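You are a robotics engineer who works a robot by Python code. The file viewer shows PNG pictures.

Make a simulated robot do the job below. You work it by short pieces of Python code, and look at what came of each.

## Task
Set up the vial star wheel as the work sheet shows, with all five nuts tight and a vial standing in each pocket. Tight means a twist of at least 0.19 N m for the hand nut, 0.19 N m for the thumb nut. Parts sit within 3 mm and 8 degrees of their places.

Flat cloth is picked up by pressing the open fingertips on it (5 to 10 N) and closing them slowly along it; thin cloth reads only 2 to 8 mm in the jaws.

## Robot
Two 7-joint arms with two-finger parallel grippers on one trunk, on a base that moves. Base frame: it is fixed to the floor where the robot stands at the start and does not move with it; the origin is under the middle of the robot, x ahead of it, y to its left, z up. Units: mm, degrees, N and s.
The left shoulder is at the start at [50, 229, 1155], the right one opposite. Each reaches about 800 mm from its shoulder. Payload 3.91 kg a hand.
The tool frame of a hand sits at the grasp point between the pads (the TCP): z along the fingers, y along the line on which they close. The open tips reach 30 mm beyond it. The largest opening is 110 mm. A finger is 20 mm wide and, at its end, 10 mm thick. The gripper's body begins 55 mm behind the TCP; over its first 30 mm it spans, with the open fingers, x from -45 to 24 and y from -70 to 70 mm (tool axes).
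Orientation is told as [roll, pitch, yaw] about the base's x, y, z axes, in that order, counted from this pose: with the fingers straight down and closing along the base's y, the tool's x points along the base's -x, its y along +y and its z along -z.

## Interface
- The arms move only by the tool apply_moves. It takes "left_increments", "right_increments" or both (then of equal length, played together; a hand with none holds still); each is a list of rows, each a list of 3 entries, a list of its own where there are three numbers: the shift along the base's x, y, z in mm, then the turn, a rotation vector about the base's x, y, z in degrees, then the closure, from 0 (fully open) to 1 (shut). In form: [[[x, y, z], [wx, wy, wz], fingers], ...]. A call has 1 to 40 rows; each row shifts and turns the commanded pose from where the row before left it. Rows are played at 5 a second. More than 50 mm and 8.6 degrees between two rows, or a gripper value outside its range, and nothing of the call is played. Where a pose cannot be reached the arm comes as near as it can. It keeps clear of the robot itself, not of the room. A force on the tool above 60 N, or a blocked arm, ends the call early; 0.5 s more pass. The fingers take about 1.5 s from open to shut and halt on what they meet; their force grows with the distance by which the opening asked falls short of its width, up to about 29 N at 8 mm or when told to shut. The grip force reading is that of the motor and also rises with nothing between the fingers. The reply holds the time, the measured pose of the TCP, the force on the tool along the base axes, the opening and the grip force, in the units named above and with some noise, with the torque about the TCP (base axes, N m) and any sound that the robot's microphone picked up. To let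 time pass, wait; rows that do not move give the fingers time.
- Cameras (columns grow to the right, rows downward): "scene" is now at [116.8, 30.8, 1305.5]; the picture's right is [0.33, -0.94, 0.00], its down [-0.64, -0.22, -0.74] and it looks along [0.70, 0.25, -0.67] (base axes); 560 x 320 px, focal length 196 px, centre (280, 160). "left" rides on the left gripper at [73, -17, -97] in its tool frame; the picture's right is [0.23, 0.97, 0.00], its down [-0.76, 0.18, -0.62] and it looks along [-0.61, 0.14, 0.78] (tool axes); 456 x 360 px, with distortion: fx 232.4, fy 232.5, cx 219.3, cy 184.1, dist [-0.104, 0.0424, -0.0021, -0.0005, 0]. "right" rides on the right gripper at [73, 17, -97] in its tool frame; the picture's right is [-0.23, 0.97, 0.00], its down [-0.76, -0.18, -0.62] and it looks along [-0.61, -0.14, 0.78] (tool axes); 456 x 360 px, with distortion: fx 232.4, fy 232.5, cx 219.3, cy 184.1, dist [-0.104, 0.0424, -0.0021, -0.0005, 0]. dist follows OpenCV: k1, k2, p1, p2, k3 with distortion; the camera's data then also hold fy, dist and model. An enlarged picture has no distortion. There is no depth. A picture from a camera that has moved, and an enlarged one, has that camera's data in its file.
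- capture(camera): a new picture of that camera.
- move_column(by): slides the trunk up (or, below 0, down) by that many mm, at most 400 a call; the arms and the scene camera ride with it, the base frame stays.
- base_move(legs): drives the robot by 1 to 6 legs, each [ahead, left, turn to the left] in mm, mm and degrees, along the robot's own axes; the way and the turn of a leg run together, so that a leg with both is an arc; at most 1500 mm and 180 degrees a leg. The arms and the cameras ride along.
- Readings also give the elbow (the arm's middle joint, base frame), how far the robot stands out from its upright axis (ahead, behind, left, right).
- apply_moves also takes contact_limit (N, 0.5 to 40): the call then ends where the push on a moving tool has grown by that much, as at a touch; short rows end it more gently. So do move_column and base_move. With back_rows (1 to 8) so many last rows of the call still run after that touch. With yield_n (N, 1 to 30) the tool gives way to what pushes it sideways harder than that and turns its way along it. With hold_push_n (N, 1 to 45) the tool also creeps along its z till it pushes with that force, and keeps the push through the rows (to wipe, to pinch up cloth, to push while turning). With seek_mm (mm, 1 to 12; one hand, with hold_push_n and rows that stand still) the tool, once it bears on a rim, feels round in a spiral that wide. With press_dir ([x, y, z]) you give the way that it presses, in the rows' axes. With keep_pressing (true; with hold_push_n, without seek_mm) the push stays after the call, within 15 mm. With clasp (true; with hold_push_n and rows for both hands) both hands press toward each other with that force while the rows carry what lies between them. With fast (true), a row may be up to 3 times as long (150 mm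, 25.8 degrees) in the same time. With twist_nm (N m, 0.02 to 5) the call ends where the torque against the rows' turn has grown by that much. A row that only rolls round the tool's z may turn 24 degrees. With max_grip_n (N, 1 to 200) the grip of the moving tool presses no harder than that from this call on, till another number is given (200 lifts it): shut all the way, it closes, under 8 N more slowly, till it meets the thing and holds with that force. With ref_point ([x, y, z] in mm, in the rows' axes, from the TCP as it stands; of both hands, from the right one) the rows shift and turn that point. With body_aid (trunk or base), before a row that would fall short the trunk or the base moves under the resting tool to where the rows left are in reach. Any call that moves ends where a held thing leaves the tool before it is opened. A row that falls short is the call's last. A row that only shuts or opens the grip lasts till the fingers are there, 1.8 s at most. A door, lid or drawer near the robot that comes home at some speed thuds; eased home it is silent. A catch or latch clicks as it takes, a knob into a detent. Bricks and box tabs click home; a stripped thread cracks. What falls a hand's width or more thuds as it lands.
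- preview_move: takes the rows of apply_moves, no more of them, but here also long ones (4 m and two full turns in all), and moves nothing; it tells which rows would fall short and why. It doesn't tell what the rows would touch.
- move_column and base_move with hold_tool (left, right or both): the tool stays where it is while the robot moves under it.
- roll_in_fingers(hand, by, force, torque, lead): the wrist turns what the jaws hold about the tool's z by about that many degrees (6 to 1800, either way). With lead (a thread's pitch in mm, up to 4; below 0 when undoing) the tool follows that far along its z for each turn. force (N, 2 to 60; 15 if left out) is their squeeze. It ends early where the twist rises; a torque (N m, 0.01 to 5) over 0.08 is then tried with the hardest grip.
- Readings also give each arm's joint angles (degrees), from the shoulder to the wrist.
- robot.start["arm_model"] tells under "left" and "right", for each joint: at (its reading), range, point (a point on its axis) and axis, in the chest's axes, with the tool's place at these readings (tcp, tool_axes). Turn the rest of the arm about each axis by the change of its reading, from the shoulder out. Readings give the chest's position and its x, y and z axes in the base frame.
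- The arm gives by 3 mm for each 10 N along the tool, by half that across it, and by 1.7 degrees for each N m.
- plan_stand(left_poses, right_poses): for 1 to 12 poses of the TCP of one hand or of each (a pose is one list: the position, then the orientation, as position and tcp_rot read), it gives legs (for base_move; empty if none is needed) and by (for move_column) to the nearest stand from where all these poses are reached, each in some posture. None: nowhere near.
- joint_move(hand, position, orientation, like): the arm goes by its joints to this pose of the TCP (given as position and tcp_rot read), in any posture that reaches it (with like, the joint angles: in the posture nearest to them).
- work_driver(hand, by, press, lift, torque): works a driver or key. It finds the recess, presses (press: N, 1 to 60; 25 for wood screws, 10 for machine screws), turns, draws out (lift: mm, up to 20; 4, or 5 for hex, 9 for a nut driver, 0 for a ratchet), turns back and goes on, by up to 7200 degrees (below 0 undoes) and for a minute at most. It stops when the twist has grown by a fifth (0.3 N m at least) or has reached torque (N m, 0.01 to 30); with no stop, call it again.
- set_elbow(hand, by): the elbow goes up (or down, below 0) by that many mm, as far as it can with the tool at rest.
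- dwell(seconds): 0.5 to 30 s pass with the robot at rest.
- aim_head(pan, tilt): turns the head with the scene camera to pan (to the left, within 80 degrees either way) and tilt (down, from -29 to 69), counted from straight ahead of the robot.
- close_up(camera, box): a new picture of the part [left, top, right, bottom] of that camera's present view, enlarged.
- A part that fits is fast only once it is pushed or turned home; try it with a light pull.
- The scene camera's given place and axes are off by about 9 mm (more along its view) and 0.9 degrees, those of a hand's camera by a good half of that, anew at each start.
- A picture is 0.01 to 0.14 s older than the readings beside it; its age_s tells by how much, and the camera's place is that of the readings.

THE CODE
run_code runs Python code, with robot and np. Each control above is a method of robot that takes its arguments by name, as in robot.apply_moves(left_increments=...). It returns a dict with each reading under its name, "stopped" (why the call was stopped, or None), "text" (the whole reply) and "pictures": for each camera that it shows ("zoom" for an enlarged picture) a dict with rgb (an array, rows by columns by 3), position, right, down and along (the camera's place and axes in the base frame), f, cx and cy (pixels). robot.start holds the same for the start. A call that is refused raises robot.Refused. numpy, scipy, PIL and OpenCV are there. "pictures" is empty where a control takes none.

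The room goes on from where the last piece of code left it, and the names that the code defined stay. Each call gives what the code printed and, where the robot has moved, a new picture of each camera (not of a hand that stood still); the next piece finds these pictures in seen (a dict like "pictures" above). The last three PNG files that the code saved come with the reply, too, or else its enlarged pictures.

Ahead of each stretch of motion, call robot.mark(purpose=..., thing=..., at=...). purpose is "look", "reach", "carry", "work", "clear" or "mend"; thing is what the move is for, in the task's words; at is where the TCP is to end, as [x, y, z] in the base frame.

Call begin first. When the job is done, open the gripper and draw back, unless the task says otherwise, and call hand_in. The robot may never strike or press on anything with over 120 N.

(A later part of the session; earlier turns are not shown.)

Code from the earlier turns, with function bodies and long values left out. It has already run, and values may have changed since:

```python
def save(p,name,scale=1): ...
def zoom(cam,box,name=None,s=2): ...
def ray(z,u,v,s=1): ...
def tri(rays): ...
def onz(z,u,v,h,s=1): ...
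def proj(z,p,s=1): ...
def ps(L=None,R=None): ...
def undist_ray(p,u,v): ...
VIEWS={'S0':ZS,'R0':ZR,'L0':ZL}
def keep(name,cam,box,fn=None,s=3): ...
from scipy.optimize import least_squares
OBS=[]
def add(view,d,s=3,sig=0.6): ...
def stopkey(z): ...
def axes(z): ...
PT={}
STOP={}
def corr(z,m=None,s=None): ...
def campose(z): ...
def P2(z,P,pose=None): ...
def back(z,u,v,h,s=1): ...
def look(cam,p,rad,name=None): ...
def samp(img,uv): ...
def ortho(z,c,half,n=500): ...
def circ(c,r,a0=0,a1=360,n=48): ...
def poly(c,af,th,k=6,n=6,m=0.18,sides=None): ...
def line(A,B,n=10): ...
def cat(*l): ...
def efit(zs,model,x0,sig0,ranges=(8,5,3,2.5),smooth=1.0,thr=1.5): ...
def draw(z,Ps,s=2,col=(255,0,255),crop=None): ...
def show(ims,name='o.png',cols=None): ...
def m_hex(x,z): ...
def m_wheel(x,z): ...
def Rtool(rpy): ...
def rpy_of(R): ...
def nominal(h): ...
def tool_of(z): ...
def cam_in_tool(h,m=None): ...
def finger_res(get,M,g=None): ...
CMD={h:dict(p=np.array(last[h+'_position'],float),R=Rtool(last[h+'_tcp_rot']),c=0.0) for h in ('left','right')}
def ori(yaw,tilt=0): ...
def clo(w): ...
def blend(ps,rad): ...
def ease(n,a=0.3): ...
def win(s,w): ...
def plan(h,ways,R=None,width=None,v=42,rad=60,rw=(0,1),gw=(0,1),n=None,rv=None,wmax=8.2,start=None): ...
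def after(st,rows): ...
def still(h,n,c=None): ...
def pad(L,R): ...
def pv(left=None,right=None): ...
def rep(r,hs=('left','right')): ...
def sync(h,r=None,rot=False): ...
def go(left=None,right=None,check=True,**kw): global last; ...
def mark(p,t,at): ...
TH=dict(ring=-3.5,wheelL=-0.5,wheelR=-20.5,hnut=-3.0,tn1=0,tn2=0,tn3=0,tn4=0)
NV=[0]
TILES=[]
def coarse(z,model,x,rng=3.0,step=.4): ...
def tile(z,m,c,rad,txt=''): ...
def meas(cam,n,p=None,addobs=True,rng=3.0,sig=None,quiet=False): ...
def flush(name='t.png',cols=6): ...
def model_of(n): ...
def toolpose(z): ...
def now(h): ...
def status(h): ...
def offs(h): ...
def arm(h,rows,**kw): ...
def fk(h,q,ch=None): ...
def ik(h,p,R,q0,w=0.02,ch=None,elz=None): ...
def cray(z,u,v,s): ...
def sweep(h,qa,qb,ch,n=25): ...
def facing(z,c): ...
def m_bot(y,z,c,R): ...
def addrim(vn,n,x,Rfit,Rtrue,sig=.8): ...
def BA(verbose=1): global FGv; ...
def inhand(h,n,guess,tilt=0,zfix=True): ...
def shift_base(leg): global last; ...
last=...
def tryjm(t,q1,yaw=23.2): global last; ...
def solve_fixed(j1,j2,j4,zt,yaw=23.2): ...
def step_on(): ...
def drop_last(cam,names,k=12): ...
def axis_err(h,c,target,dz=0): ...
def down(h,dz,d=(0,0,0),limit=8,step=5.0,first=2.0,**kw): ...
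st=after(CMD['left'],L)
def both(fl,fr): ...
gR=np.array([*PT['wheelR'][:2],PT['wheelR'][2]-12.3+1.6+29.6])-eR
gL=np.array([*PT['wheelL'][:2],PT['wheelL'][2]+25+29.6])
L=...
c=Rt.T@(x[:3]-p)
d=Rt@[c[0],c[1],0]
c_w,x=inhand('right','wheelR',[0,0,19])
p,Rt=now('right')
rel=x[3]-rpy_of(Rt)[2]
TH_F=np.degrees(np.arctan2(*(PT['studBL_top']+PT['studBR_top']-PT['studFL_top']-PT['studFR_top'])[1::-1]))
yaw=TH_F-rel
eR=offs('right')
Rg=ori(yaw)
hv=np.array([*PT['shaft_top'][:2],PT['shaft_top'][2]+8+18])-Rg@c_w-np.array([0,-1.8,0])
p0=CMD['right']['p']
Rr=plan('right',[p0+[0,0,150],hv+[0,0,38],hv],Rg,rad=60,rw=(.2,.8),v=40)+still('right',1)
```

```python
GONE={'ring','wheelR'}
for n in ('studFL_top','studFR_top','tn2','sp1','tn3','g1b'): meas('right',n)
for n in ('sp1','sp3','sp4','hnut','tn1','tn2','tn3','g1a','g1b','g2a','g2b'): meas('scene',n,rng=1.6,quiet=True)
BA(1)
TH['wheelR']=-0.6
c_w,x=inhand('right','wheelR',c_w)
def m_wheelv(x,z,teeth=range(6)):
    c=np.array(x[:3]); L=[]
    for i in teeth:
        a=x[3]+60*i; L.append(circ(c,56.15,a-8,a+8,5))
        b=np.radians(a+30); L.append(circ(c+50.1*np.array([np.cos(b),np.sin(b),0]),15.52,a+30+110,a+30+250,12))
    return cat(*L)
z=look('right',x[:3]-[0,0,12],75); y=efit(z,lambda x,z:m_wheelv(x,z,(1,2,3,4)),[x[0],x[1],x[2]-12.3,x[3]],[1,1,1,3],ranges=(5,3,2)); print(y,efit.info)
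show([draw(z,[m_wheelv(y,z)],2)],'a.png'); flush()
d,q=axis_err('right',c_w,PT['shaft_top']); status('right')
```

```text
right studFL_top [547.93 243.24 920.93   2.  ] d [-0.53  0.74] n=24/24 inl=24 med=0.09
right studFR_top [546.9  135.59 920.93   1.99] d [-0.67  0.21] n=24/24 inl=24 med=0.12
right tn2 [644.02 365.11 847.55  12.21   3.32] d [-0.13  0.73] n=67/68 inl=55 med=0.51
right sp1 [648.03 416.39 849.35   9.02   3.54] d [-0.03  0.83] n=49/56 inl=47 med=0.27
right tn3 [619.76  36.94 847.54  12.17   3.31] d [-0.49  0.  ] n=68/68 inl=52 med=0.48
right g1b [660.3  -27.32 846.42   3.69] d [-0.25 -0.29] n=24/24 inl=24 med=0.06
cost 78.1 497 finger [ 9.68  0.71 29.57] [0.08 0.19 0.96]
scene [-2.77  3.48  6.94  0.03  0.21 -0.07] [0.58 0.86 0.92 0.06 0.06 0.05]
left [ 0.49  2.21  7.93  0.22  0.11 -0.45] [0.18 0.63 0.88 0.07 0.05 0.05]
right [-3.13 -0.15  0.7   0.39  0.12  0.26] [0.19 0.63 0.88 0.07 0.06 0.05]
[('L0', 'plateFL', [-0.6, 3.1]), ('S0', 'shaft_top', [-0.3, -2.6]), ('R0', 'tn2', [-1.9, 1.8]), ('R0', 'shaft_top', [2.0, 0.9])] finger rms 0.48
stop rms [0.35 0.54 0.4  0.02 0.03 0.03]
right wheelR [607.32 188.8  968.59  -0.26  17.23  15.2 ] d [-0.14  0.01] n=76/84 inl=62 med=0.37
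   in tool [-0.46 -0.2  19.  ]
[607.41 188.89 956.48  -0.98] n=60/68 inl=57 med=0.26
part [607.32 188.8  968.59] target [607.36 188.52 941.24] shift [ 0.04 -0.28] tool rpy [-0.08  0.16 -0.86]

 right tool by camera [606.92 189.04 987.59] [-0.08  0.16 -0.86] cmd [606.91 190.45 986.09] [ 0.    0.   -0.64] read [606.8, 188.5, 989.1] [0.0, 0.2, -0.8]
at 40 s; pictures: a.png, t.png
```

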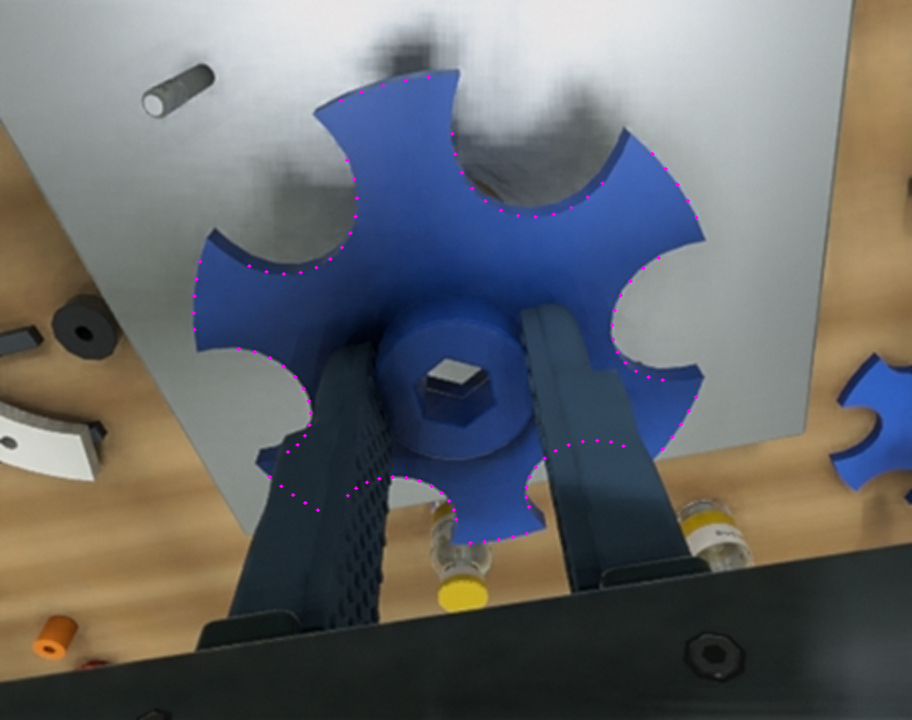

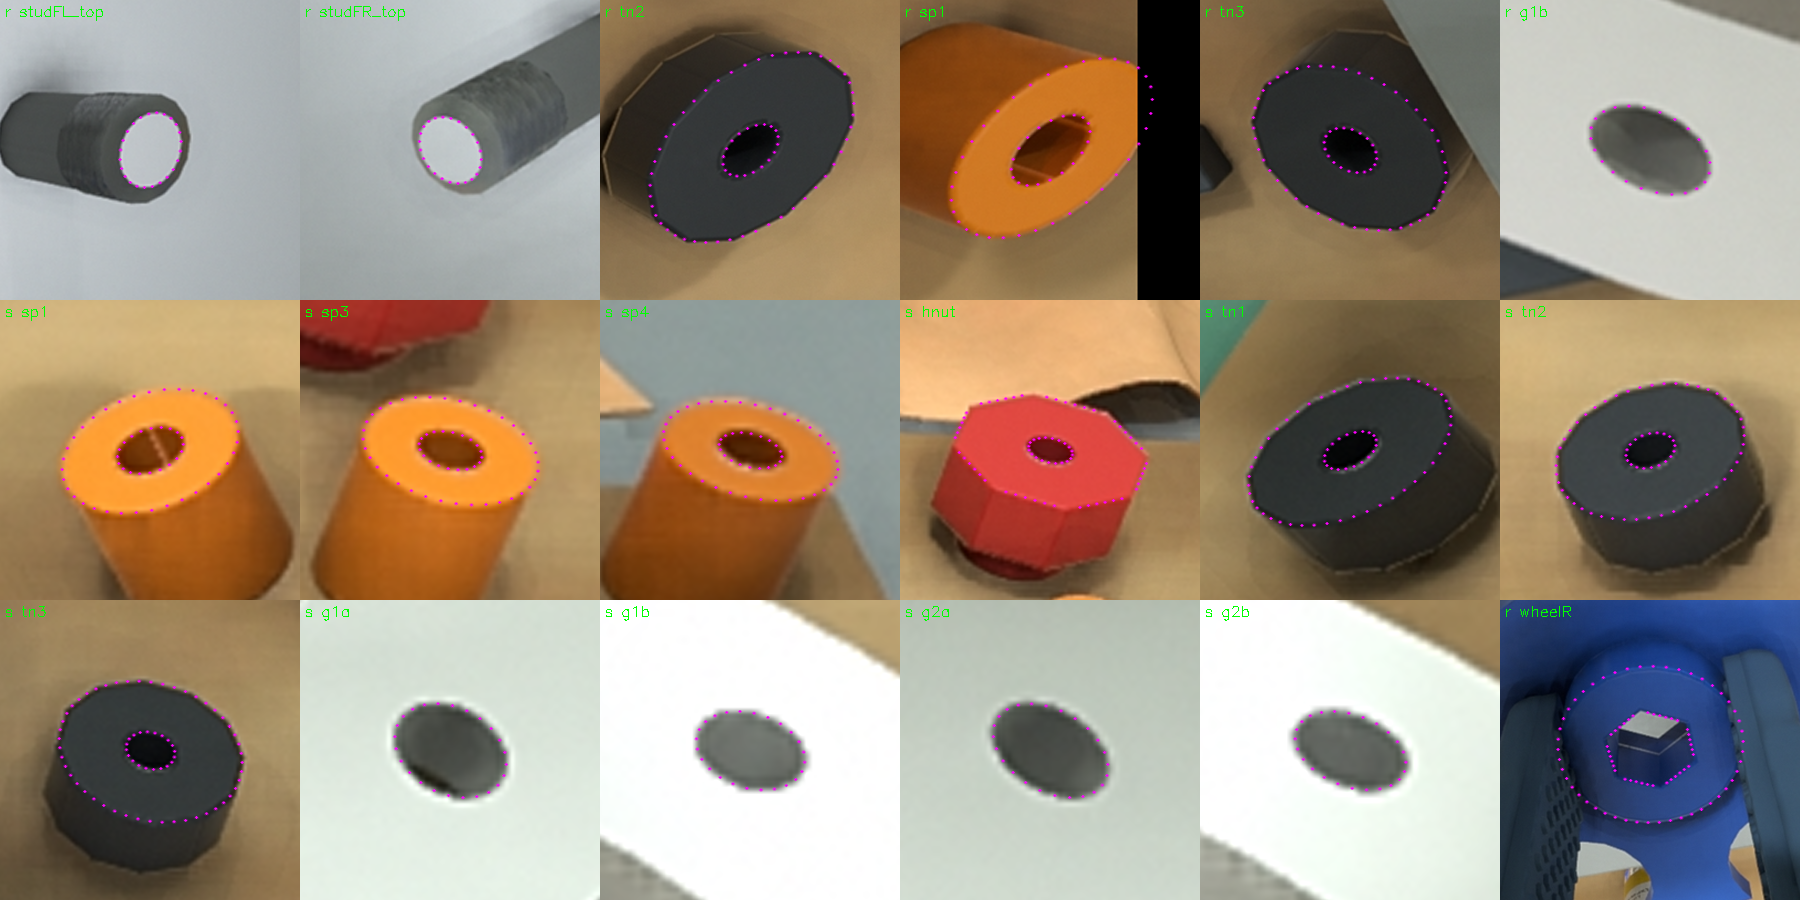

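```python
ZP=PT['plateFL'][2]; print(ZP)
dz=q[2]-18-(ZP+10)
mark('carry','star wheel',CMD['right']['p']+d+[0,0,-dz])
r=down('right',dz+3,d,limit=8)
d,q=axis_err('right',c_w,PT['shaft_top'])
z=look('right',q,45); show([draw(z,[],2)],'a.png')
```

```text
879.8812712489395
preview 16 every row is in reach
STOPPED: stopped in row 16 (right hand): the force on the tool changed by as much as was asked; the commanded pose now lies on the row's line, as far along as the tool got
right [607.5, 187.7, 927.9] [0.0, 0.1, -0.8] err [ 0.55 -2.47  5.51] [ 0.    0.1  -0.16] F [0.5, 0.3, 0.7] T [-0.01, 0.03, 0.02] w 30.0 28.8 
   j [95.6, 14.4, -94.3, 95.2, -84.7, 86.6, -93.6] elb [563.1, -109.2, 1132.5]
t 43.2 chest [187.3, 144.3, 1105.4] ["right joints allow a turn about the tool's z of: [270.0, -70.0]", "stopped in row 16 (right hand): the force on the tool changed by as much as was asked; the commanded pose now lies on the row's line, as far along as the tool got"]
went 61.200000000000045 of 63.70376605972535
part [607.63 188.01 908.04] target [607.36 188.52 941.24] shift [-0.27  0.51] tool rpy [-0.07  0.15 -0.74]
at 43 s; pictures: scene, right, a.png
```

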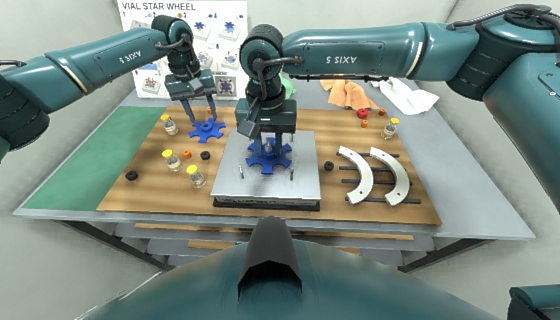

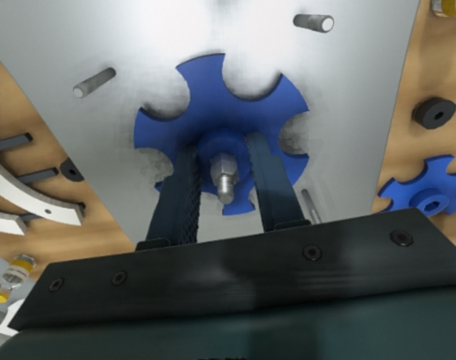

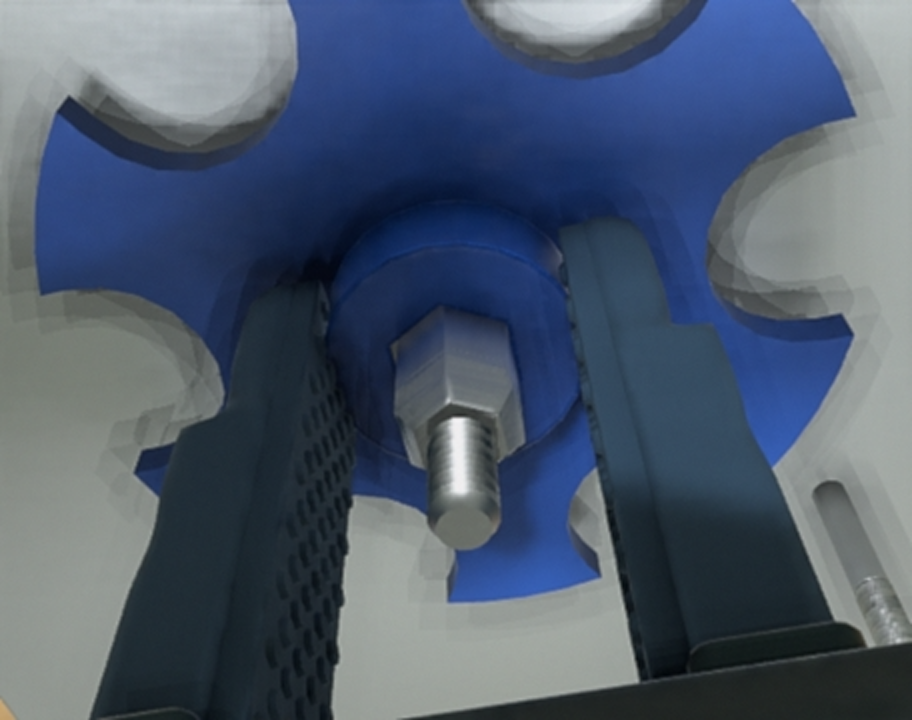

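```python
CMD['right']['p'][2]=last['right_position'][2]
def down(h,dz,d=(0,0,0),limit=8,step=5.0,first=2.0,**kw):
    c=CMD[h]['c']; rows=[]; left=dz
    if np.linalg.norm(d)>0: rows.append([[float(d[0]),float(d[1]),-first],[0,0,0],c]); left-=first
    while left>1e-6:
        s=min(left,step if left>6+step/2 else 2.0); rows.append([[0,0,-float(s)],[0,0,0],c]); left-=s
    r0=last[h+'_position'][2]
    r=arm(h,rows,contact_limit=limit,**kw)
    if r['stopped']: CMD[h]['p'][2]=r[h+'_position'][2]
    print('went %.1f of %.1f'%(r0-r[h+'_position'][2],dz)); return r
def release(h,w,ways,R=None,w2=None,n=None,rad=45,rw=(.25,.9),v=42):
    rows=[[[0,0,0],[0,0,0],clo(w)]]; st=after(CMD[h],rows)
    return rows+plan(h,ways,R,w2,rad=rad,rw=rw,gw=(.3,.8),start=st,n=n,v=v)
pR=CMD['right']['p']; hN=np.array([*PT['hnut'][:2],PT['hnut'][2]+14+29.6])+[0,1.8,0]
Rr=release('right',46,[pR+[0,0,100],hN+[0,0,70],hN],ori(-26.2),48)+still('right',1,clo(48))
x=meas('left','wheelL',addobs=False); p,Rt=now('left'); TILES.clear()
gL=CMD['left']['p']+[x[0]-p[0],x[1]-p[1],x[2]-6+29.6-p[2]]
L=plan('left',[gL+[0,0,20],gL],ori(-0.6),46,rad=10,rw=(0,.7),n=8)
mark('reach','second star wheel',gL)
go(L,Rr)
x=meas('left','wheelL'); p,Rt=now('left'); c=Rt.T@(x[:3]-p); print(c,x[3]-rpy_of(Rt)[2])
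xn=meas('right','hnut'); pn,Rn=now('right'); print(Rn.T@(xn[:3]-pn),xn[3]-rpy_of(Rn)[2]); flush()
```

```text
left wheelL [756.02 391.75 849.62  -0.32  16.88  14.99] d [-0.03  0.04] n=82/84 inl=76 med=0.26
preview 19 every row is in reach
left [756.2, 392.7, 873.2] [-0.3, -0.1, -0.7] err [ 3.79  0.73 -1.04] [-0.3 -0.1 -0.1] F [-0.2, 0.3, -0.5] T [-0.01, 0.02, 0.03] w 46.3 0.0 
   j [83.7, 27.4, -86.2, 62.9, -95.1, 88.0, -150.4] elb [488.3, 529.0, 1074.8]
right [839.2, -98.0, 895.6] [-0.2, -0.1, -26.1] err [-4.13 -0.51 -1.31] [-0.22 -0.    0.1 ] F [-0.3, 0.6, -0.4] T [0.02, 0.01, -0.02] w 47.3 0.1 
   j [89.8, 27.8, -94.6, 42.4, -86.8, 86.8, -134.3] elb [549.3, -181.5, 1102.5]
t 47.2 chest [187.3, 144.6, 1104.2] ["left joints allow a turn about the tool's z of: [20.0, -320.0]", "right joints allow a turn about the tool's z of: [300.0, -30.0]"]
left wheelL [756.09 391.64 849.62  -0.15  16.96  14.89] d [ 0.04 -0.07] n=80/84 inl=70 med=0.31
[ 0.65  0.13 23.82] 0.5298154367825754
right hnut [844.65 -98.88 853.31  -3.59  33.47   4.35] d [1.32 0.41] n=68/68 inl=68 med=0.26
[-3.38  1.52 42.8 ] 22.61085771352462
at 47 s; pictures: scene, right, left, t.png
```

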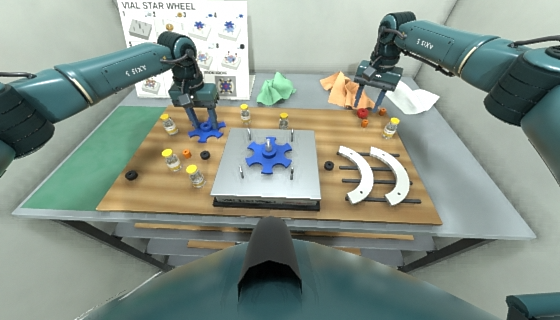

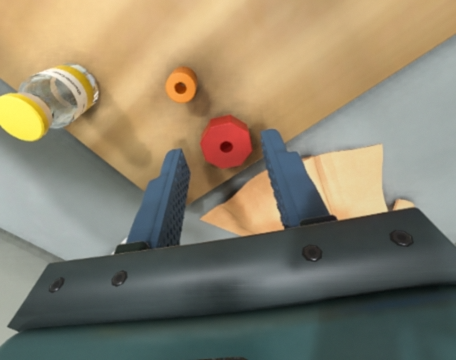

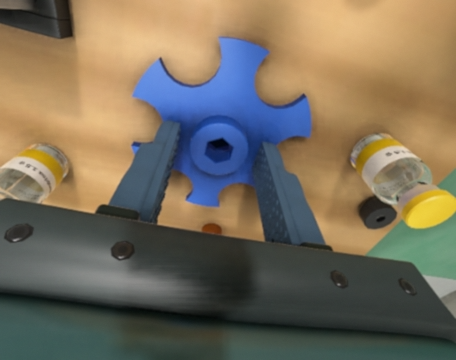

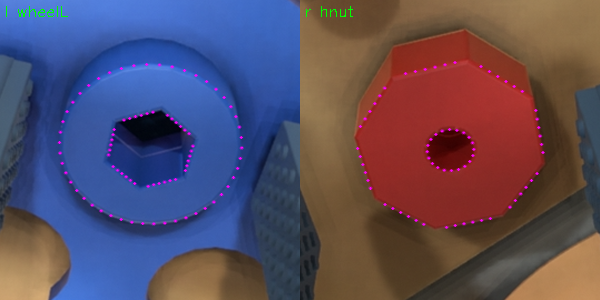

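```python
for n in ('sp3','vial6'): meas('right',n,quiet=True)
BA(1); print(PT['hnut'])
d=Rt@[c[0],c[1],0]; d[2]=0
mark('reach','second star wheel',CMD['left']['p']+d+[0,0,-4.7])
arm('left',[[[float(d[0]),float(d[1]),-4.7],[0,0,0],CMD['left']['c']],[[0,0,0],[0,0,0],1.0]],check=False)
p,Rt=now('left'); c_w,x=inhand('left','wheelL',[0,0,p[2]-PT['wheelL'][2]])
rel=x[3]-rpy_of(Rt)[2]; print('hex rel. to tool',rel)
Rg=ori(TH_F-rel); e=offs('left'); print(e)
hv=np.array([*PT['shaft_top'][:2],PT['shaft_top'][2]+8+18])-Rg@c_w-np.array([1.5,0,0])
p0=CMD['left']['p']
L=plan('left',[p0+[0,0,150],hv+[0,0,38],hv],Rg,rad=60,rw=(.2,.8),v=40)+still('left',1)
mark('carry','second star wheel',hv); arm('left',L)
GONE.add('wheelL')
for n in ('studFL_top','studFR_top','tn2','sp1','tn3','vial1'): meas('left',n)
BA(1)
c_w,x=inhand('left','wheelL',c_w)
z=look('left',x[:3]-[0,0,12],75); y=efit(z,lambda x,z:m_wheelv(x,z,(2,3)),[x[0],x[1],x[2]-12.3,x[3]],[1,1,1,3],ranges=(5,3,2)); print(y,efit.info)
show([draw(z,[m_wheelv(y,z)],2)],'a.png'); flush()
d,q=axis_err('left',c_w,PT['shaft_top'])
```

```text
cost 80.0 505 finger [ 9.68  0.71 29.56] [0.08 0.19 0.96]
scene [-2.7   3.44  6.95  0.03  0.21 -0.08] [0.57 0.86 0.91 0.06 0.05 0.04]
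left [ 0.48  2.22  7.93  0.22  0.11 -0.46] [0.17 0.63 0.88 0.07 0.05 0.05]
right [-3.16 -0.18  0.69  0.38  0.13  0.24] [0.19 0.63 0.88 0.07 0.06 0.05]
[('L0', 'plateFL', [-0.6, 3.1]), ('S0', 'shaft_top', [-0.3, -2.6]), ('R0', 'tn2', [-1.9, 1.8]), ('R0', 'shaft_top', [2.0, 0.9])] finger rms 0.46
stop rms [0.38 0.54 0.39 0.02 0.03 0.03]
[843.56 -99.25 853.36]
left [755.8, 392.2, 869.1] [-0.3, -0.1, -0.8] err [ 4.04  0.08 -0.44] [-0.3 -0.1 -0.2] F [-0.2, -0.2, -0.5] T [0.01, 0.01, -0.01] w 30.5 29.5 
   j [83.3, 27.3, -86.3, 62.8, -95.3, 87.6, -150.5] elb [489.6, 525.1, 1073.7]
t 48.1 chest [187.3, 144.6, 1104.2] ["left joints allow a turn about the tool's z of: [20.0, -320.0]"]
left wheelL [756.53 390.7  849.63  -0.39  17.2   14.98] d [-0.09  0.1 ] n=78/84 inl=69 med=0.25
   in tool [ 0.09  0.1  20.86]
hex rel. to tool 0.25938080313401407
[ 4.84 -1.41  0.95]
preview 15 every row is in reach
left [608.8, 186.5, 985.0] [-0.4, -0.1, -0.7] err [ 2.78 -1.91 -3.13] [-0.4  -0.09  0.04] F [0.5, -0.3, -0.9] T [0.02, -0.01, 0.02] w 30.4 29.1 
   j [96.1, 16.1, -85.0, 95.2, -83.4, 95.7, -106.1] elb [510.7, 472.9, 1142.4]
t 51.3 chest [186.9, 145.3, 1107.4] ["left joints allow a turn about the tool's z of: [60.0, -280.0]"]
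left studFL_top [549.96 244.08 921.11   1.99] d [1.6  1.48] n=24/24 inl=24 med=0.12
left studFR_top [548.98 136.43 921.12   2.  ] d [1.51 0.99] n=15/24 inl=15 med=0.13
left tn2 [646.03 366.   847.61  12.23   3.28] d [1.87 1.5 ] n=68/68 inl=59 med=0.37
left sp1 [649.95 417.32 849.44   9.03   3.48] d [1.89 1.66] n=56/56 inl=55 med=0.26
left tn3 [621.99  37.64 847.59  12.17   3.35] d [1.65 0.69] n=67/68 inl=52 med=0.48
left vial1 [562.77 359.06 890.73  11.31] d [1.68 1.64] n=40/40 inl=38 med=0.23
cost 84.2 517 finger [ 9.68  0.73 29.58] [0.08 0.19 0.96]
scene [-2.8   3.28  7.    0.03  0.21 -0.08] [0.56 0.85 0.91 0.06 0.05 0.04]
left [ 0.43  2.2   7.88  0.22  0.13 -0.46] [0.16 0.62 0.88 0.06 0.05 0.05]
right [-3.13 -0.18  0.65  0.38  0.12  0.24] [0.19 0.63 0.88 0.07 0.06 0.05]
[('L0', 'plateFL', [-0.6, 3.1]), ('S0', 'shaft_top', [-0.3, -2.6]), ('R0', 'tn2', [-1.9, 1.8]), ('R0', 'shaft_top', [2.0, 0.9])] finger rms 0.46
stop rms [0.4  0.61 0.4  0.02 0.03 0.03]
left wheelL [609.72 187.41 964.8    1.4   16.87  15.29] d [0.38 0.04] n=75/84 inl=57 med=0.44
   in tool [-0.29  0.15 20.86]
[608.8  187.62 951.26   1.11] n=28/34 inl=25 med=0.22
part [609.72 187.41 964.8 ] target [607.48 188.59 941.34] shift [-2.24  1.18] tool rpy [-0.36 -0.03 -0.76]
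at 51 s; pictures: scene, left, a.png, t.png
```

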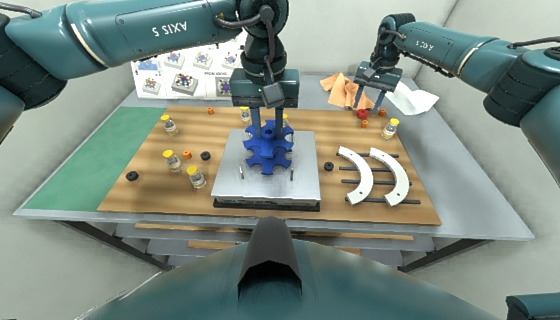

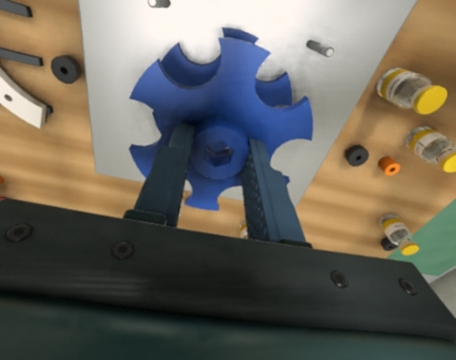

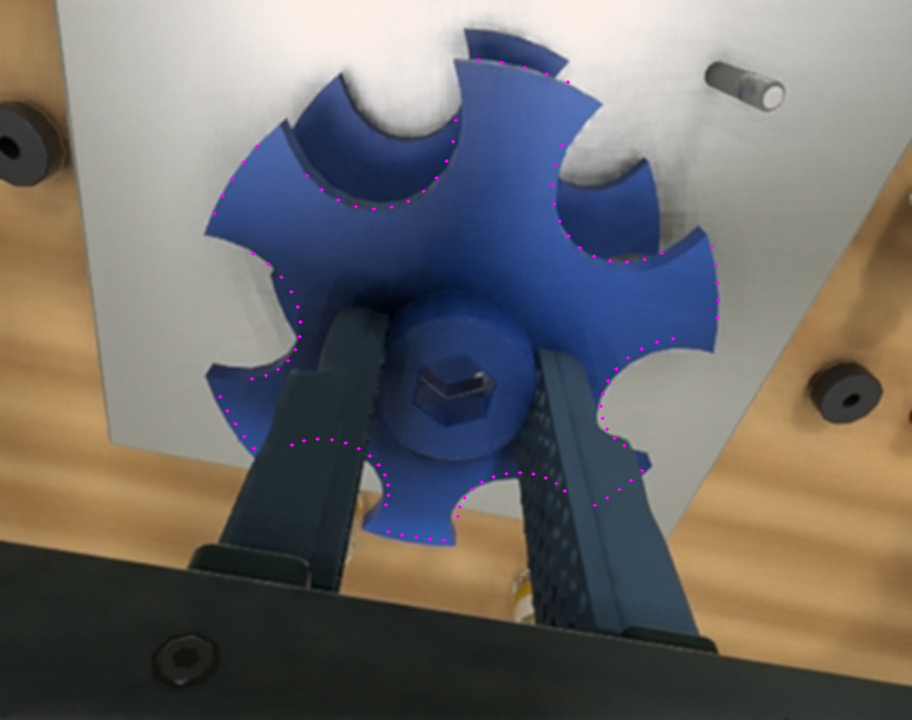

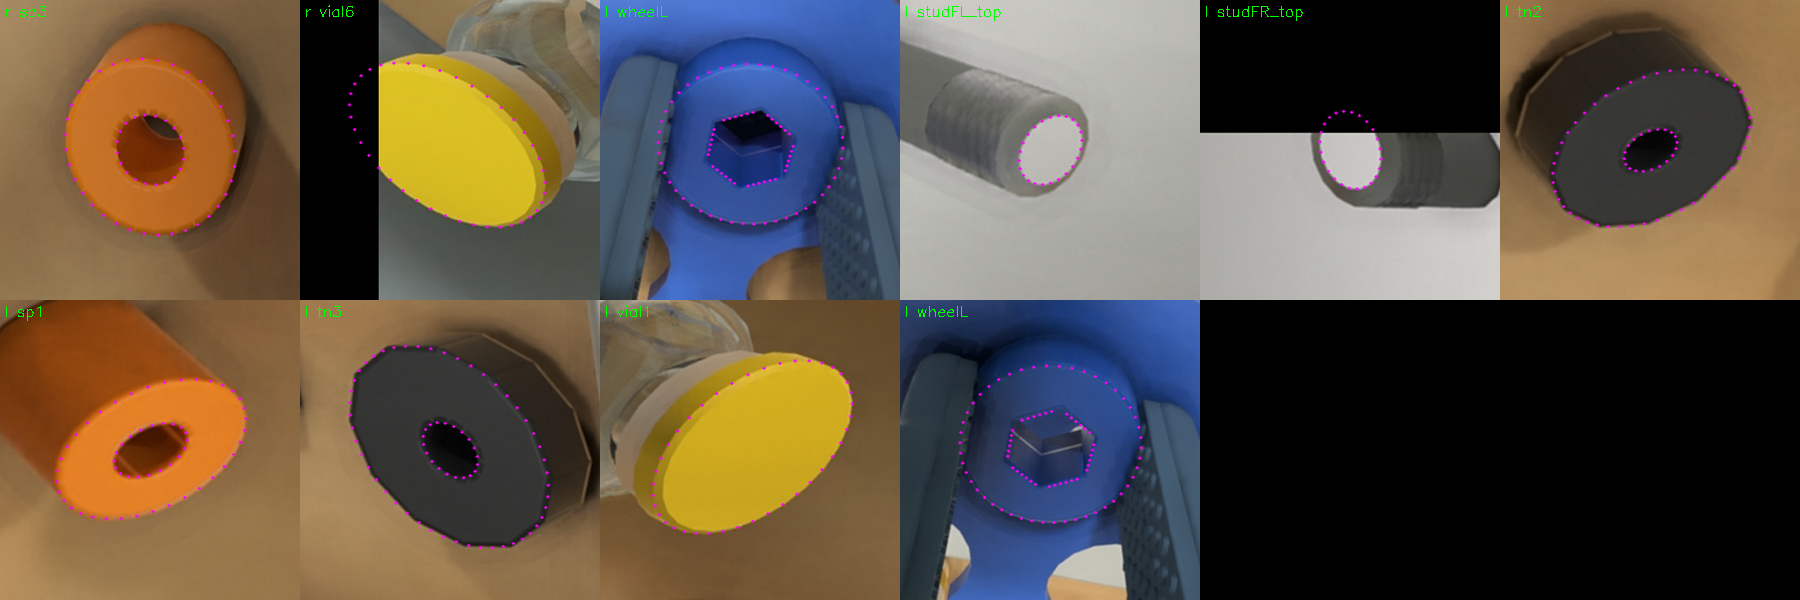

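```python
def m_wheelsel(x,z,T=(0,2,3,4),Pk=(1,2,3,4)):
    c=np.array(x[:3]); L=[]
    for i in T: a=x[3]+60*i; L.append(circ(c,56.15,a-9,a+9,6))
    for i in Pk:
        a=x[3]+60*i; b=np.radians(a+30); L.append(circ(c+50.1*np.array([np.cos(b),np.sin(b),0]),15.52,a+30+85,a+30+275,20))
    return cat(*L)
y=efit(z,m_wheelsel,[q[0]-.3,q[1],q[2]-12.3,-0.5],[1,1,.5,3],ranges=(3,2.5,2)); print(y,efit.info)
show([draw(z,[m_wheelsel(y,z)],3)],'a.png')
```

```text
[609.11 187.28 953.09  -0.42] n=86/104 inl=73 med=0.37
at 51 s; pictures: a.png
```

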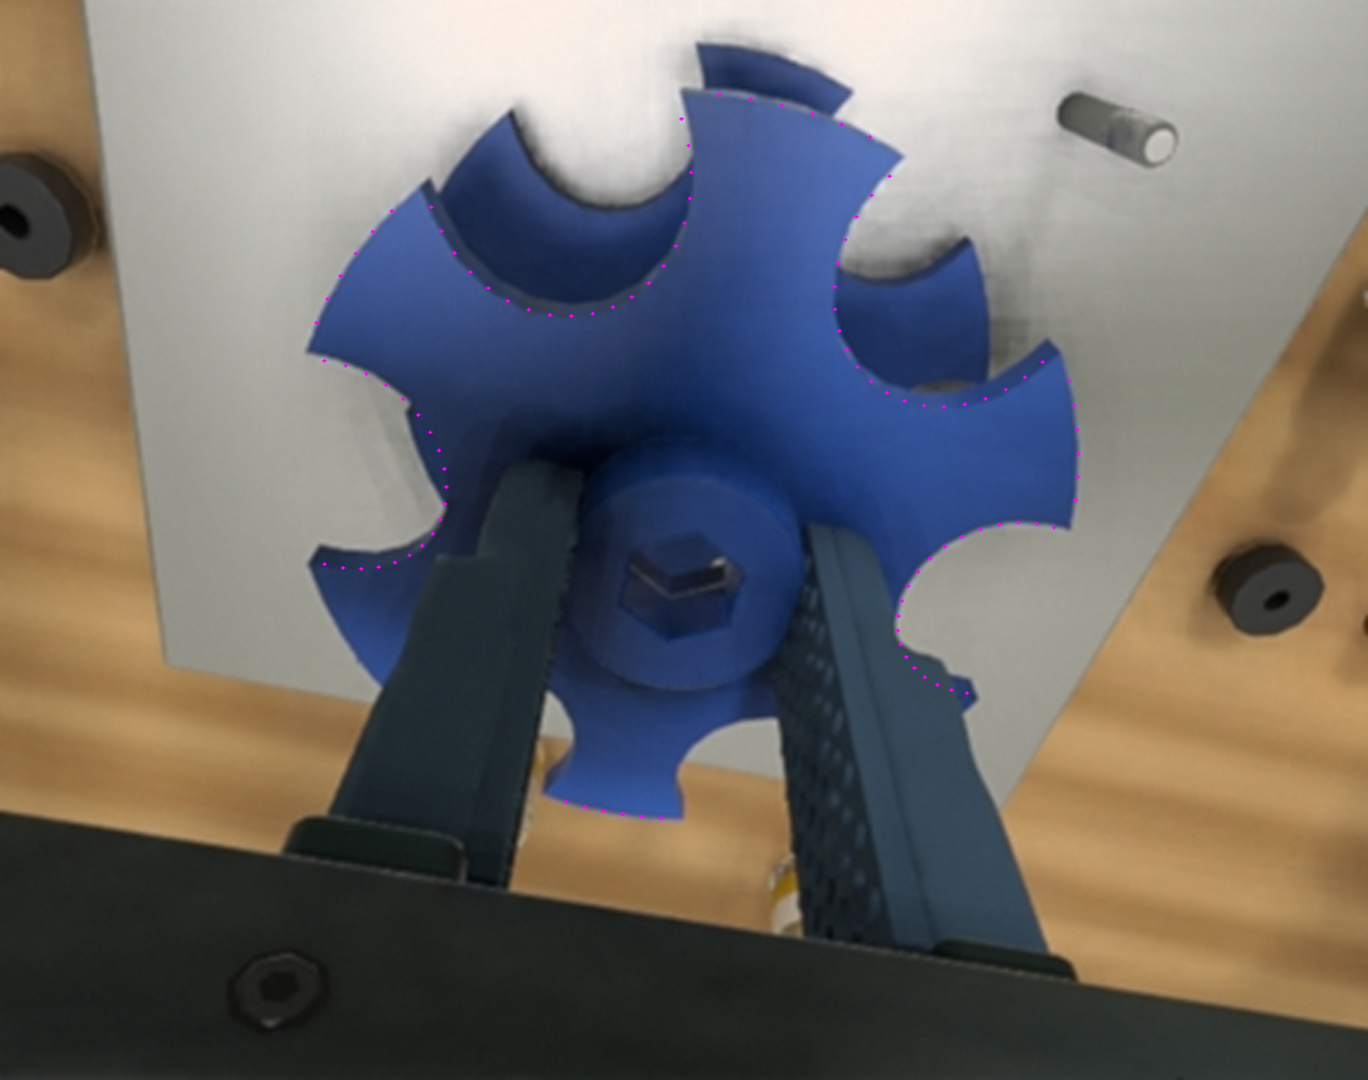

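```python
d=np.r_[PT['shaft_top'][:2]-y[:2],0]; dz=y[2]+12.3-18-(ZP+28); print(d,dz)
mark('carry','second star wheel',CMD['left']['p']+d+[0,0,-dz])
r=down('left',dz+3,d,limit=8)
d,q=axis_err('left',c_w,PT['shaft_top'])
z=look('left',q,55); show([draw(z,[],2)],'a.png')
```

```text
[-1.63  1.31  0.  ] 39.504171476183615
preview 11 every row is in reach
left [607.3, 188.5, 946.8] [-0.5, -0.2, -0.8] err [ 2.91 -1.22  1.18] [-0.5  -0.19 -0.06] F [0.2, -1.9, 6.0] T [0.02, 0.04, 0.01] w 30.4 29.0 
   j [92.5, 16.9, -87.6, 97.0, -87.2, 92.3, -105.7] elb [510.4, 475.7, 1121.1]
t 54.0 chest [186.5, 145.0, 1107.5] ["left joints allow a turn about the tool's z of: [60.0, -280.0]"]
went 38.2 of 42.5
part [607.97 188.57 927.23] target [607.48 188.59 941.34] shift [-0.49  0.02] tool rpy [-0.5  -0.19 -0.74]
at 54 s; pictures: scene, left, a.png
```

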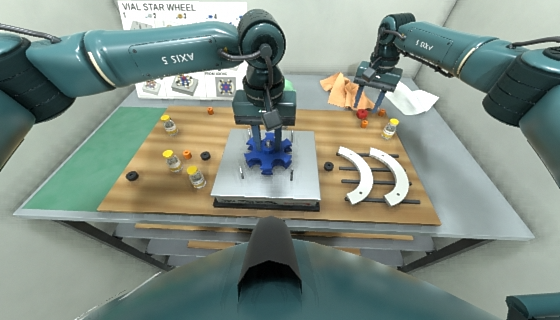

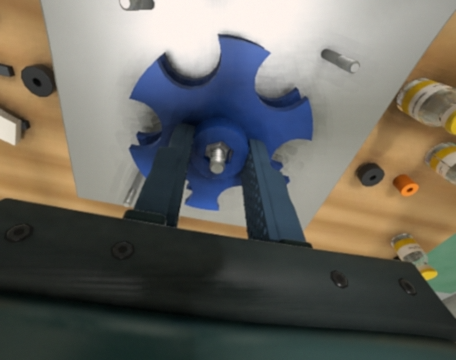

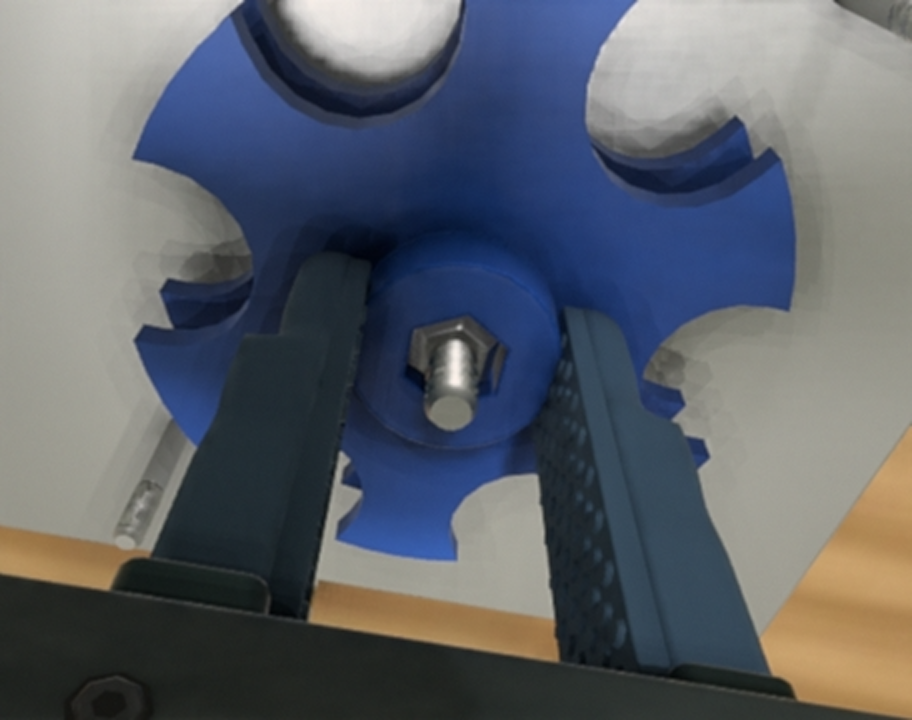

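```python
def aim(h,n,depth,p=None,add=False):
    """shift that puts the tool's axis on part n with the tips depth below its top"""
    x=meas(h,n,p=p,addobs=add); p_,Rt=now(h); tip=p_+Rt@[0,0,29.6]
    d=np.array([x[0],x[1],x[2]-depth])-tip; print('   shift',d,'tool',rpy_of(Rt)); return d,x
pL=CMD['left']['p']; hS=np.array([*PT['sp1'][:2],PT['sp1'][2]+20+29.6])-[3,0,0]
L=release('left',44,[pL+[0,0,75],hS+[0,0,105],hS],ori(5),32)+still('left',1,clo(32))
d,x=aim('right','hnut',12.5); gN=CMD['right']['p']+d
Rr=plan('right',[gN+[0,0,14],gN+[0,0,3]],ori(-26.1),44,rad=8,n=6)
mark('reach','hand nut',gN)
go(L,Rr)
d,x=aim('right','hnut',12.5,add=True); ds,xs=aim('left','sp1',14,add=True); flush()
z=look('right',x[:3],35); show([draw(z,[],2)],'a.png')
```

```text
right hnut [843.72 -99.01 853.41  -3.4   33.32   4.34] d [0.16 0.16] n=68/68 inl=68 med=0.24
   shift [  3.08   0.57 -25.81] tool [ -0.19  -0.05 -26.28]
preview 14 every row is in reach
left [647.6, 414.8, 899.0] [-0.5, 0.1, 5.1] err [ 2.5  -0.89 -0.1 ] [-0.51  0.06  0.1 ] F [-0.4, 0.5, 0.0] T [-0.03, -0.02, 0.03] w 32.4 0.0 
   j [86.5, 47.7, -88.1, 97.3, -92.1, 89.4, -130.4] elb [421.1, 612.3, 1093.7]
right [844.9, -99.8, 873.1] [-0.1, 0.0, -26.1] err [-1.51 -2.89 -0.99] [-0.09  0.04  0.  ] F [-0.8, -0.3, -0.2] T [0.03, 0.02, 0.01] w 44.8 0.0 
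   j [87.5, 25.6, -94.6, 38.0, -87.0, 84.8, -136.5] elb [553.1, -166.1, 1088.5]
t 57.6 chest [186.9, 145.0, 1105.1] ["left joints allow a turn about the tool's z of: [40.0, -300.0]", "right joints allow a turn about the tool's z of: [310.0, -30.0]"]
right hnut [842.65 -99.11 853.41  -3.6   33.18   4.29] d [-0.91  0.06] n=68/68 inl=68 med=0.22
   shift [-2.5   0.18 -2.06] tool [ -0.08  -0.03 -26.11]
left sp1 [649.38 415.86 849.5    9.12   3.57] d [1.27 0.16] n=56/56 inl=52 med=0.38
   shift [  1.     0.67 -34.68] tool [-0.32  0.1   5.26]
at 58 s; pictures: scene, right, left, t.png, a.png
```

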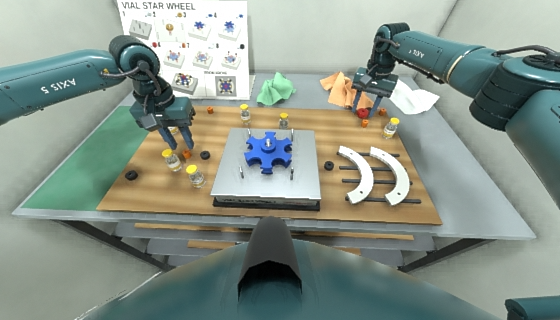

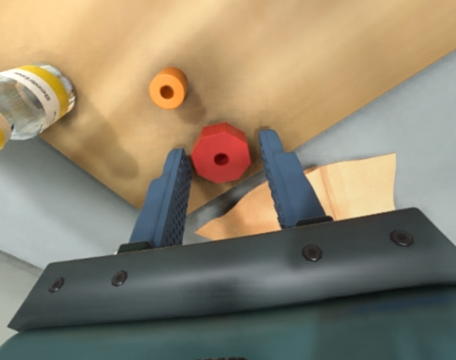

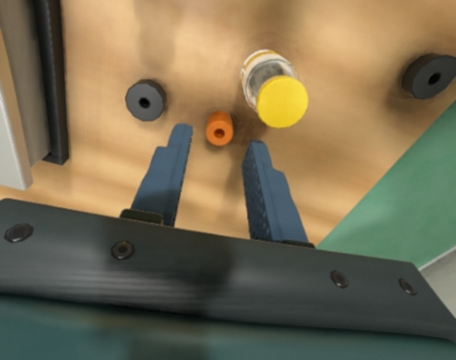

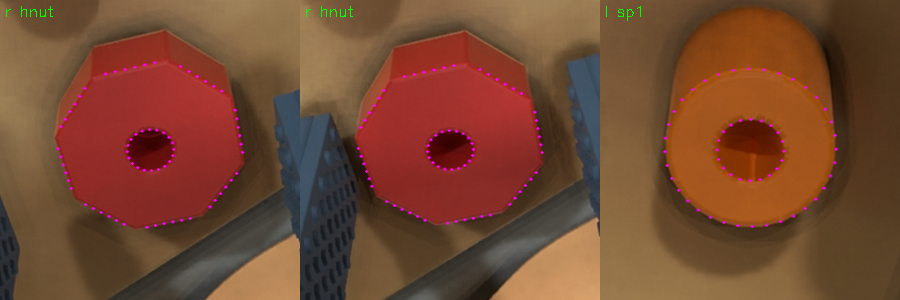

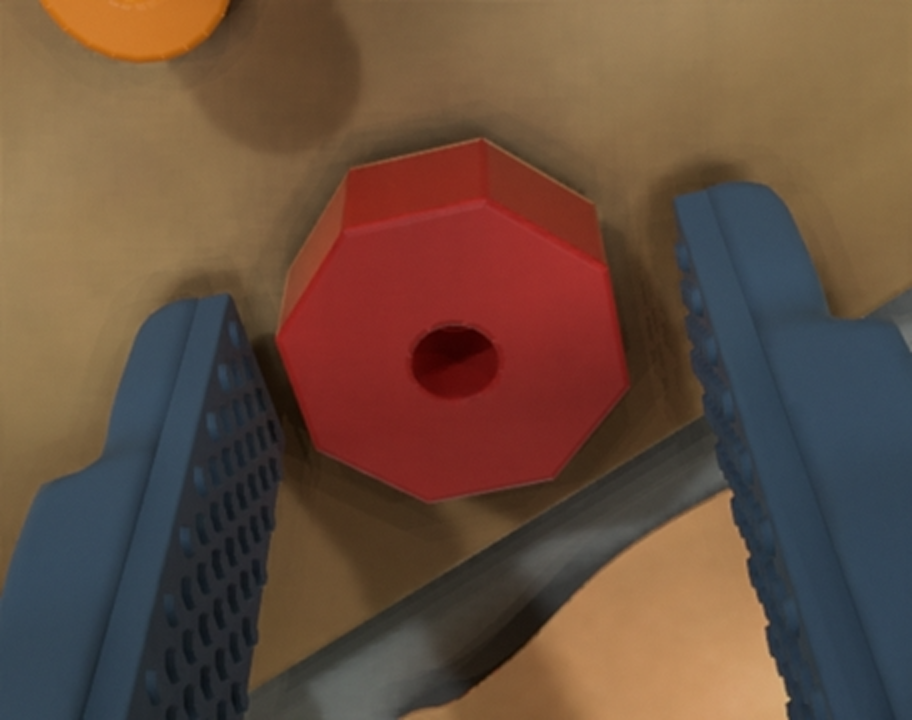

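```python
def nudge(h,d,c=None,settle=1):
    c=CMD[h]['c'] if c is None else c
    return arm(h,[[[float(a) for a in d],[0,0,0],c]]+still(h,settle,c),check=False)
mark('reach','hand nut',CMD['right']['p']+d)
nudge('right',d,clo(41))
d,x=aim('right','hnut',12.5)
if np.linalg.norm(d[:2])<0.7:
    arm('right',still('right',1,1.0),check=False)
    p,Rt=now('right'); c_n,x=inhand('right','hnut',[0,0,p[2]-PT['hnut'][2]])
flush()
```

```text
right [843.2, -99.1, 872.0] [-0.1, 0.0, -26.0] err [-0.71 -2.37 -0.04] [-0.09  0.04  0.1 ] F [-0.6, -0.6, -0.2] T [0.03, 0.02, 0.01] w 41.0 0.0 
   j [87.3, 26.4, -94.7, 39.7, -87.1, 84.4, -135.6] elb [552.0, -170.4, 1090.5]
t 58.2 chest [186.9, 145.0, 1105.1] ["right joints allow a turn about the tool's z of: [310.0, -30.0]"]
right hnut [842.75 -97.86 853.41  -3.46  33.12   4.25] d [-0.81  1.31] n=68/68 inl=67 med=0.24
   shift [-0.3  -0.06  0.54] tool [ -0.16  -0.02 -25.97]
right [843.2, -99.1, 872.0] [-0.1, 0.0, -26.0] err [-0.71 -2.37 -0.04] [-0.09  0.04  0.1 ] F [0.4, -0.8, -0.3] T [-0.03, -0.03, -0.01] w 32.5 29.2 
   j [87.3, 26.5, -94.7, 39.7, -87.2, 84.4, -135.6] elb [552.0, -170.4, 1090.5]
t 58.7 chest [186.9, 145.0, 1105.1] ["right joints allow a turn about the tool's z of: [310.0, -30.0]"]
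right hnut [843.13 -97.76 853.41  -3.93  33.18   4.26] d [0.04 0.01] n=68/68 inl=54 med=0.33
   in tool [-0.03  0.02 16.57]
at 59 s; pictures: scene, right, t.png
```

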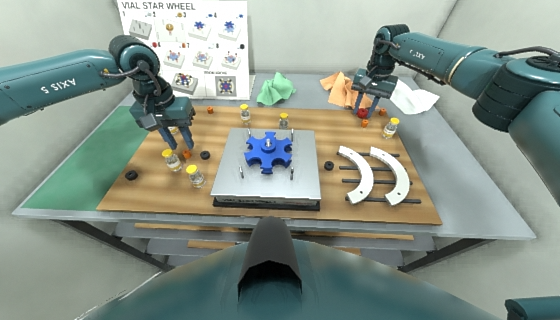

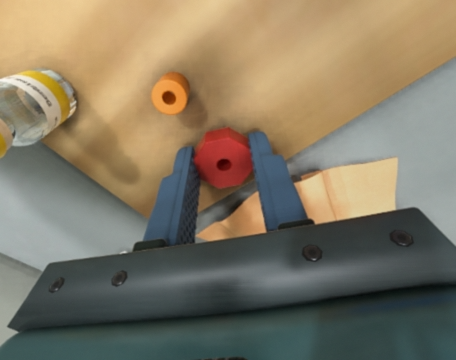

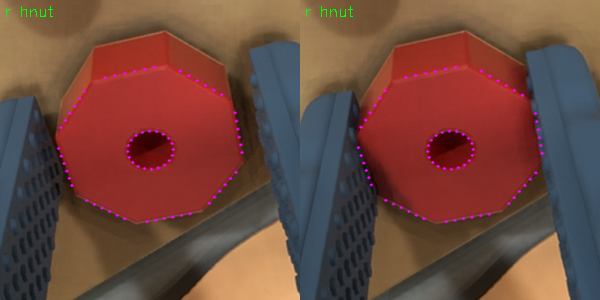

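```python
GONE.add('hnut')
Rg=ori(-1); hv=np.array([*PT['shaft_top'][:2],PT['shaft_top'][2]+10+38.6])-np.array([0,-1.8,0])
p0=CMD['right']['p']
Rr=plan('right',[p0+[-5,0,120],hv+[0,0,42],hv],Rg,rad=60,rw=(.15,.8),v=42)+still('right',1)
mark('carry','hand nut',hv); arm('right',Rr)
def fix(h,names,addobs=True):
    """pin this stop's camera pose on known points (mounts and points held)"""
    obs=[]
    for n in names:
        x=meas(h,n,addobs=False,quiet=True); z=meas.z; ok=int(efit.info.split('inl=')[1].split()[0]); tot=int(efit.info.split('/')[1].split()[0])
        if ok<0.6*tot: print('skip',n,efit.info); continue
        obs.append((n,z,P2(z,x[:3])[0]))
    def res(s):
        return np.concatenate([(P2(z,PT[n],corr(z,None,s))[0]-uv)/(0.12*z['f']/np.linalg.norm(PT[n]-z['position'])*(1 if n.startswith(('stud','shaft')) else 2)) for n,z,uv in obs]+[s/[1,1,1,.07,.07,.07]])
    so=least_squares(res,np.zeros(6),loss='soft_l1')
    for n,z,uv in obs:
        NV[0]+=1; vn='v%d_%s_%s'%(NV[0],h,n); VIEWS[vn]=z; STOP[vn]=so.x
        if addobs: OBS.append((vn,n,uv[0],uv[1],max(0.6,0.15*z['f']/np.linalg.norm(PT[n]-z['position']))))
    print('fix',so.x,dict(zip([o[0] for o in obs],np.round(np.linalg.norm(so.fun[:-6].reshape(-1,2),axis=1),1).tolist())))
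fix('right',['studFL_top','studFR_top','tn2','tn3','g1b'])
TH['hnut']=-1+22.5; c_n,x=inhand('right','hnut',c_n); flush()
d,q=axis_err('right',c_n,PT['shaft_top'])
z=look('scene',PT['shaft_top']+[0,0,10],30); show([draw(z,[circ(PT['shaft_top'],2.9,n=12),poly(q,33.2,x[3],8)],2)],'a.png')
```

```text
preview 17 every row is in reach
right [607.6, 187.8, 989.4] [0.1, 0.2, -0.9] err [ 0.12 -2.59 -0.54] [0.1 0.2 0.1] F [-0.4, -0.1, 0.3] T [-0.01, 0.04, 0.0] w 32.5 27.9 
   j [100.3, 14.4, -89.5, 93.9, -79.6, 92.4, -94.1] elb [559.4, -108.9, 1165.9]
t 62.4 chest [186.6, 145.3, 1108.8] ["right joints allow a turn about the tool's z of: [300.0, -70.0]"]
fix [ 0.16 -0.28  0.9  -0.01 -0.04  0.01] {'studFL_top': 0.1, 'studFR_top': 0.3, 'tn2': 0.0, 'tn3': 0.3, 'g1b': 0.2}
right hnut [607.21 187.15 972.19  21.14  32.75   4.25] d [ 0.06 -0.01] n=65/68 inl=61 med=0.28
   in tool [-0.09  0.02 16.57]
part [607.21 187.15 972.19] target [607.48 188.59 941.34] shift [0.27 1.44] tool rpy [-0.06  0.21 -1.04]
at 62 s; pictures: scene, right, t.png, a.png
```

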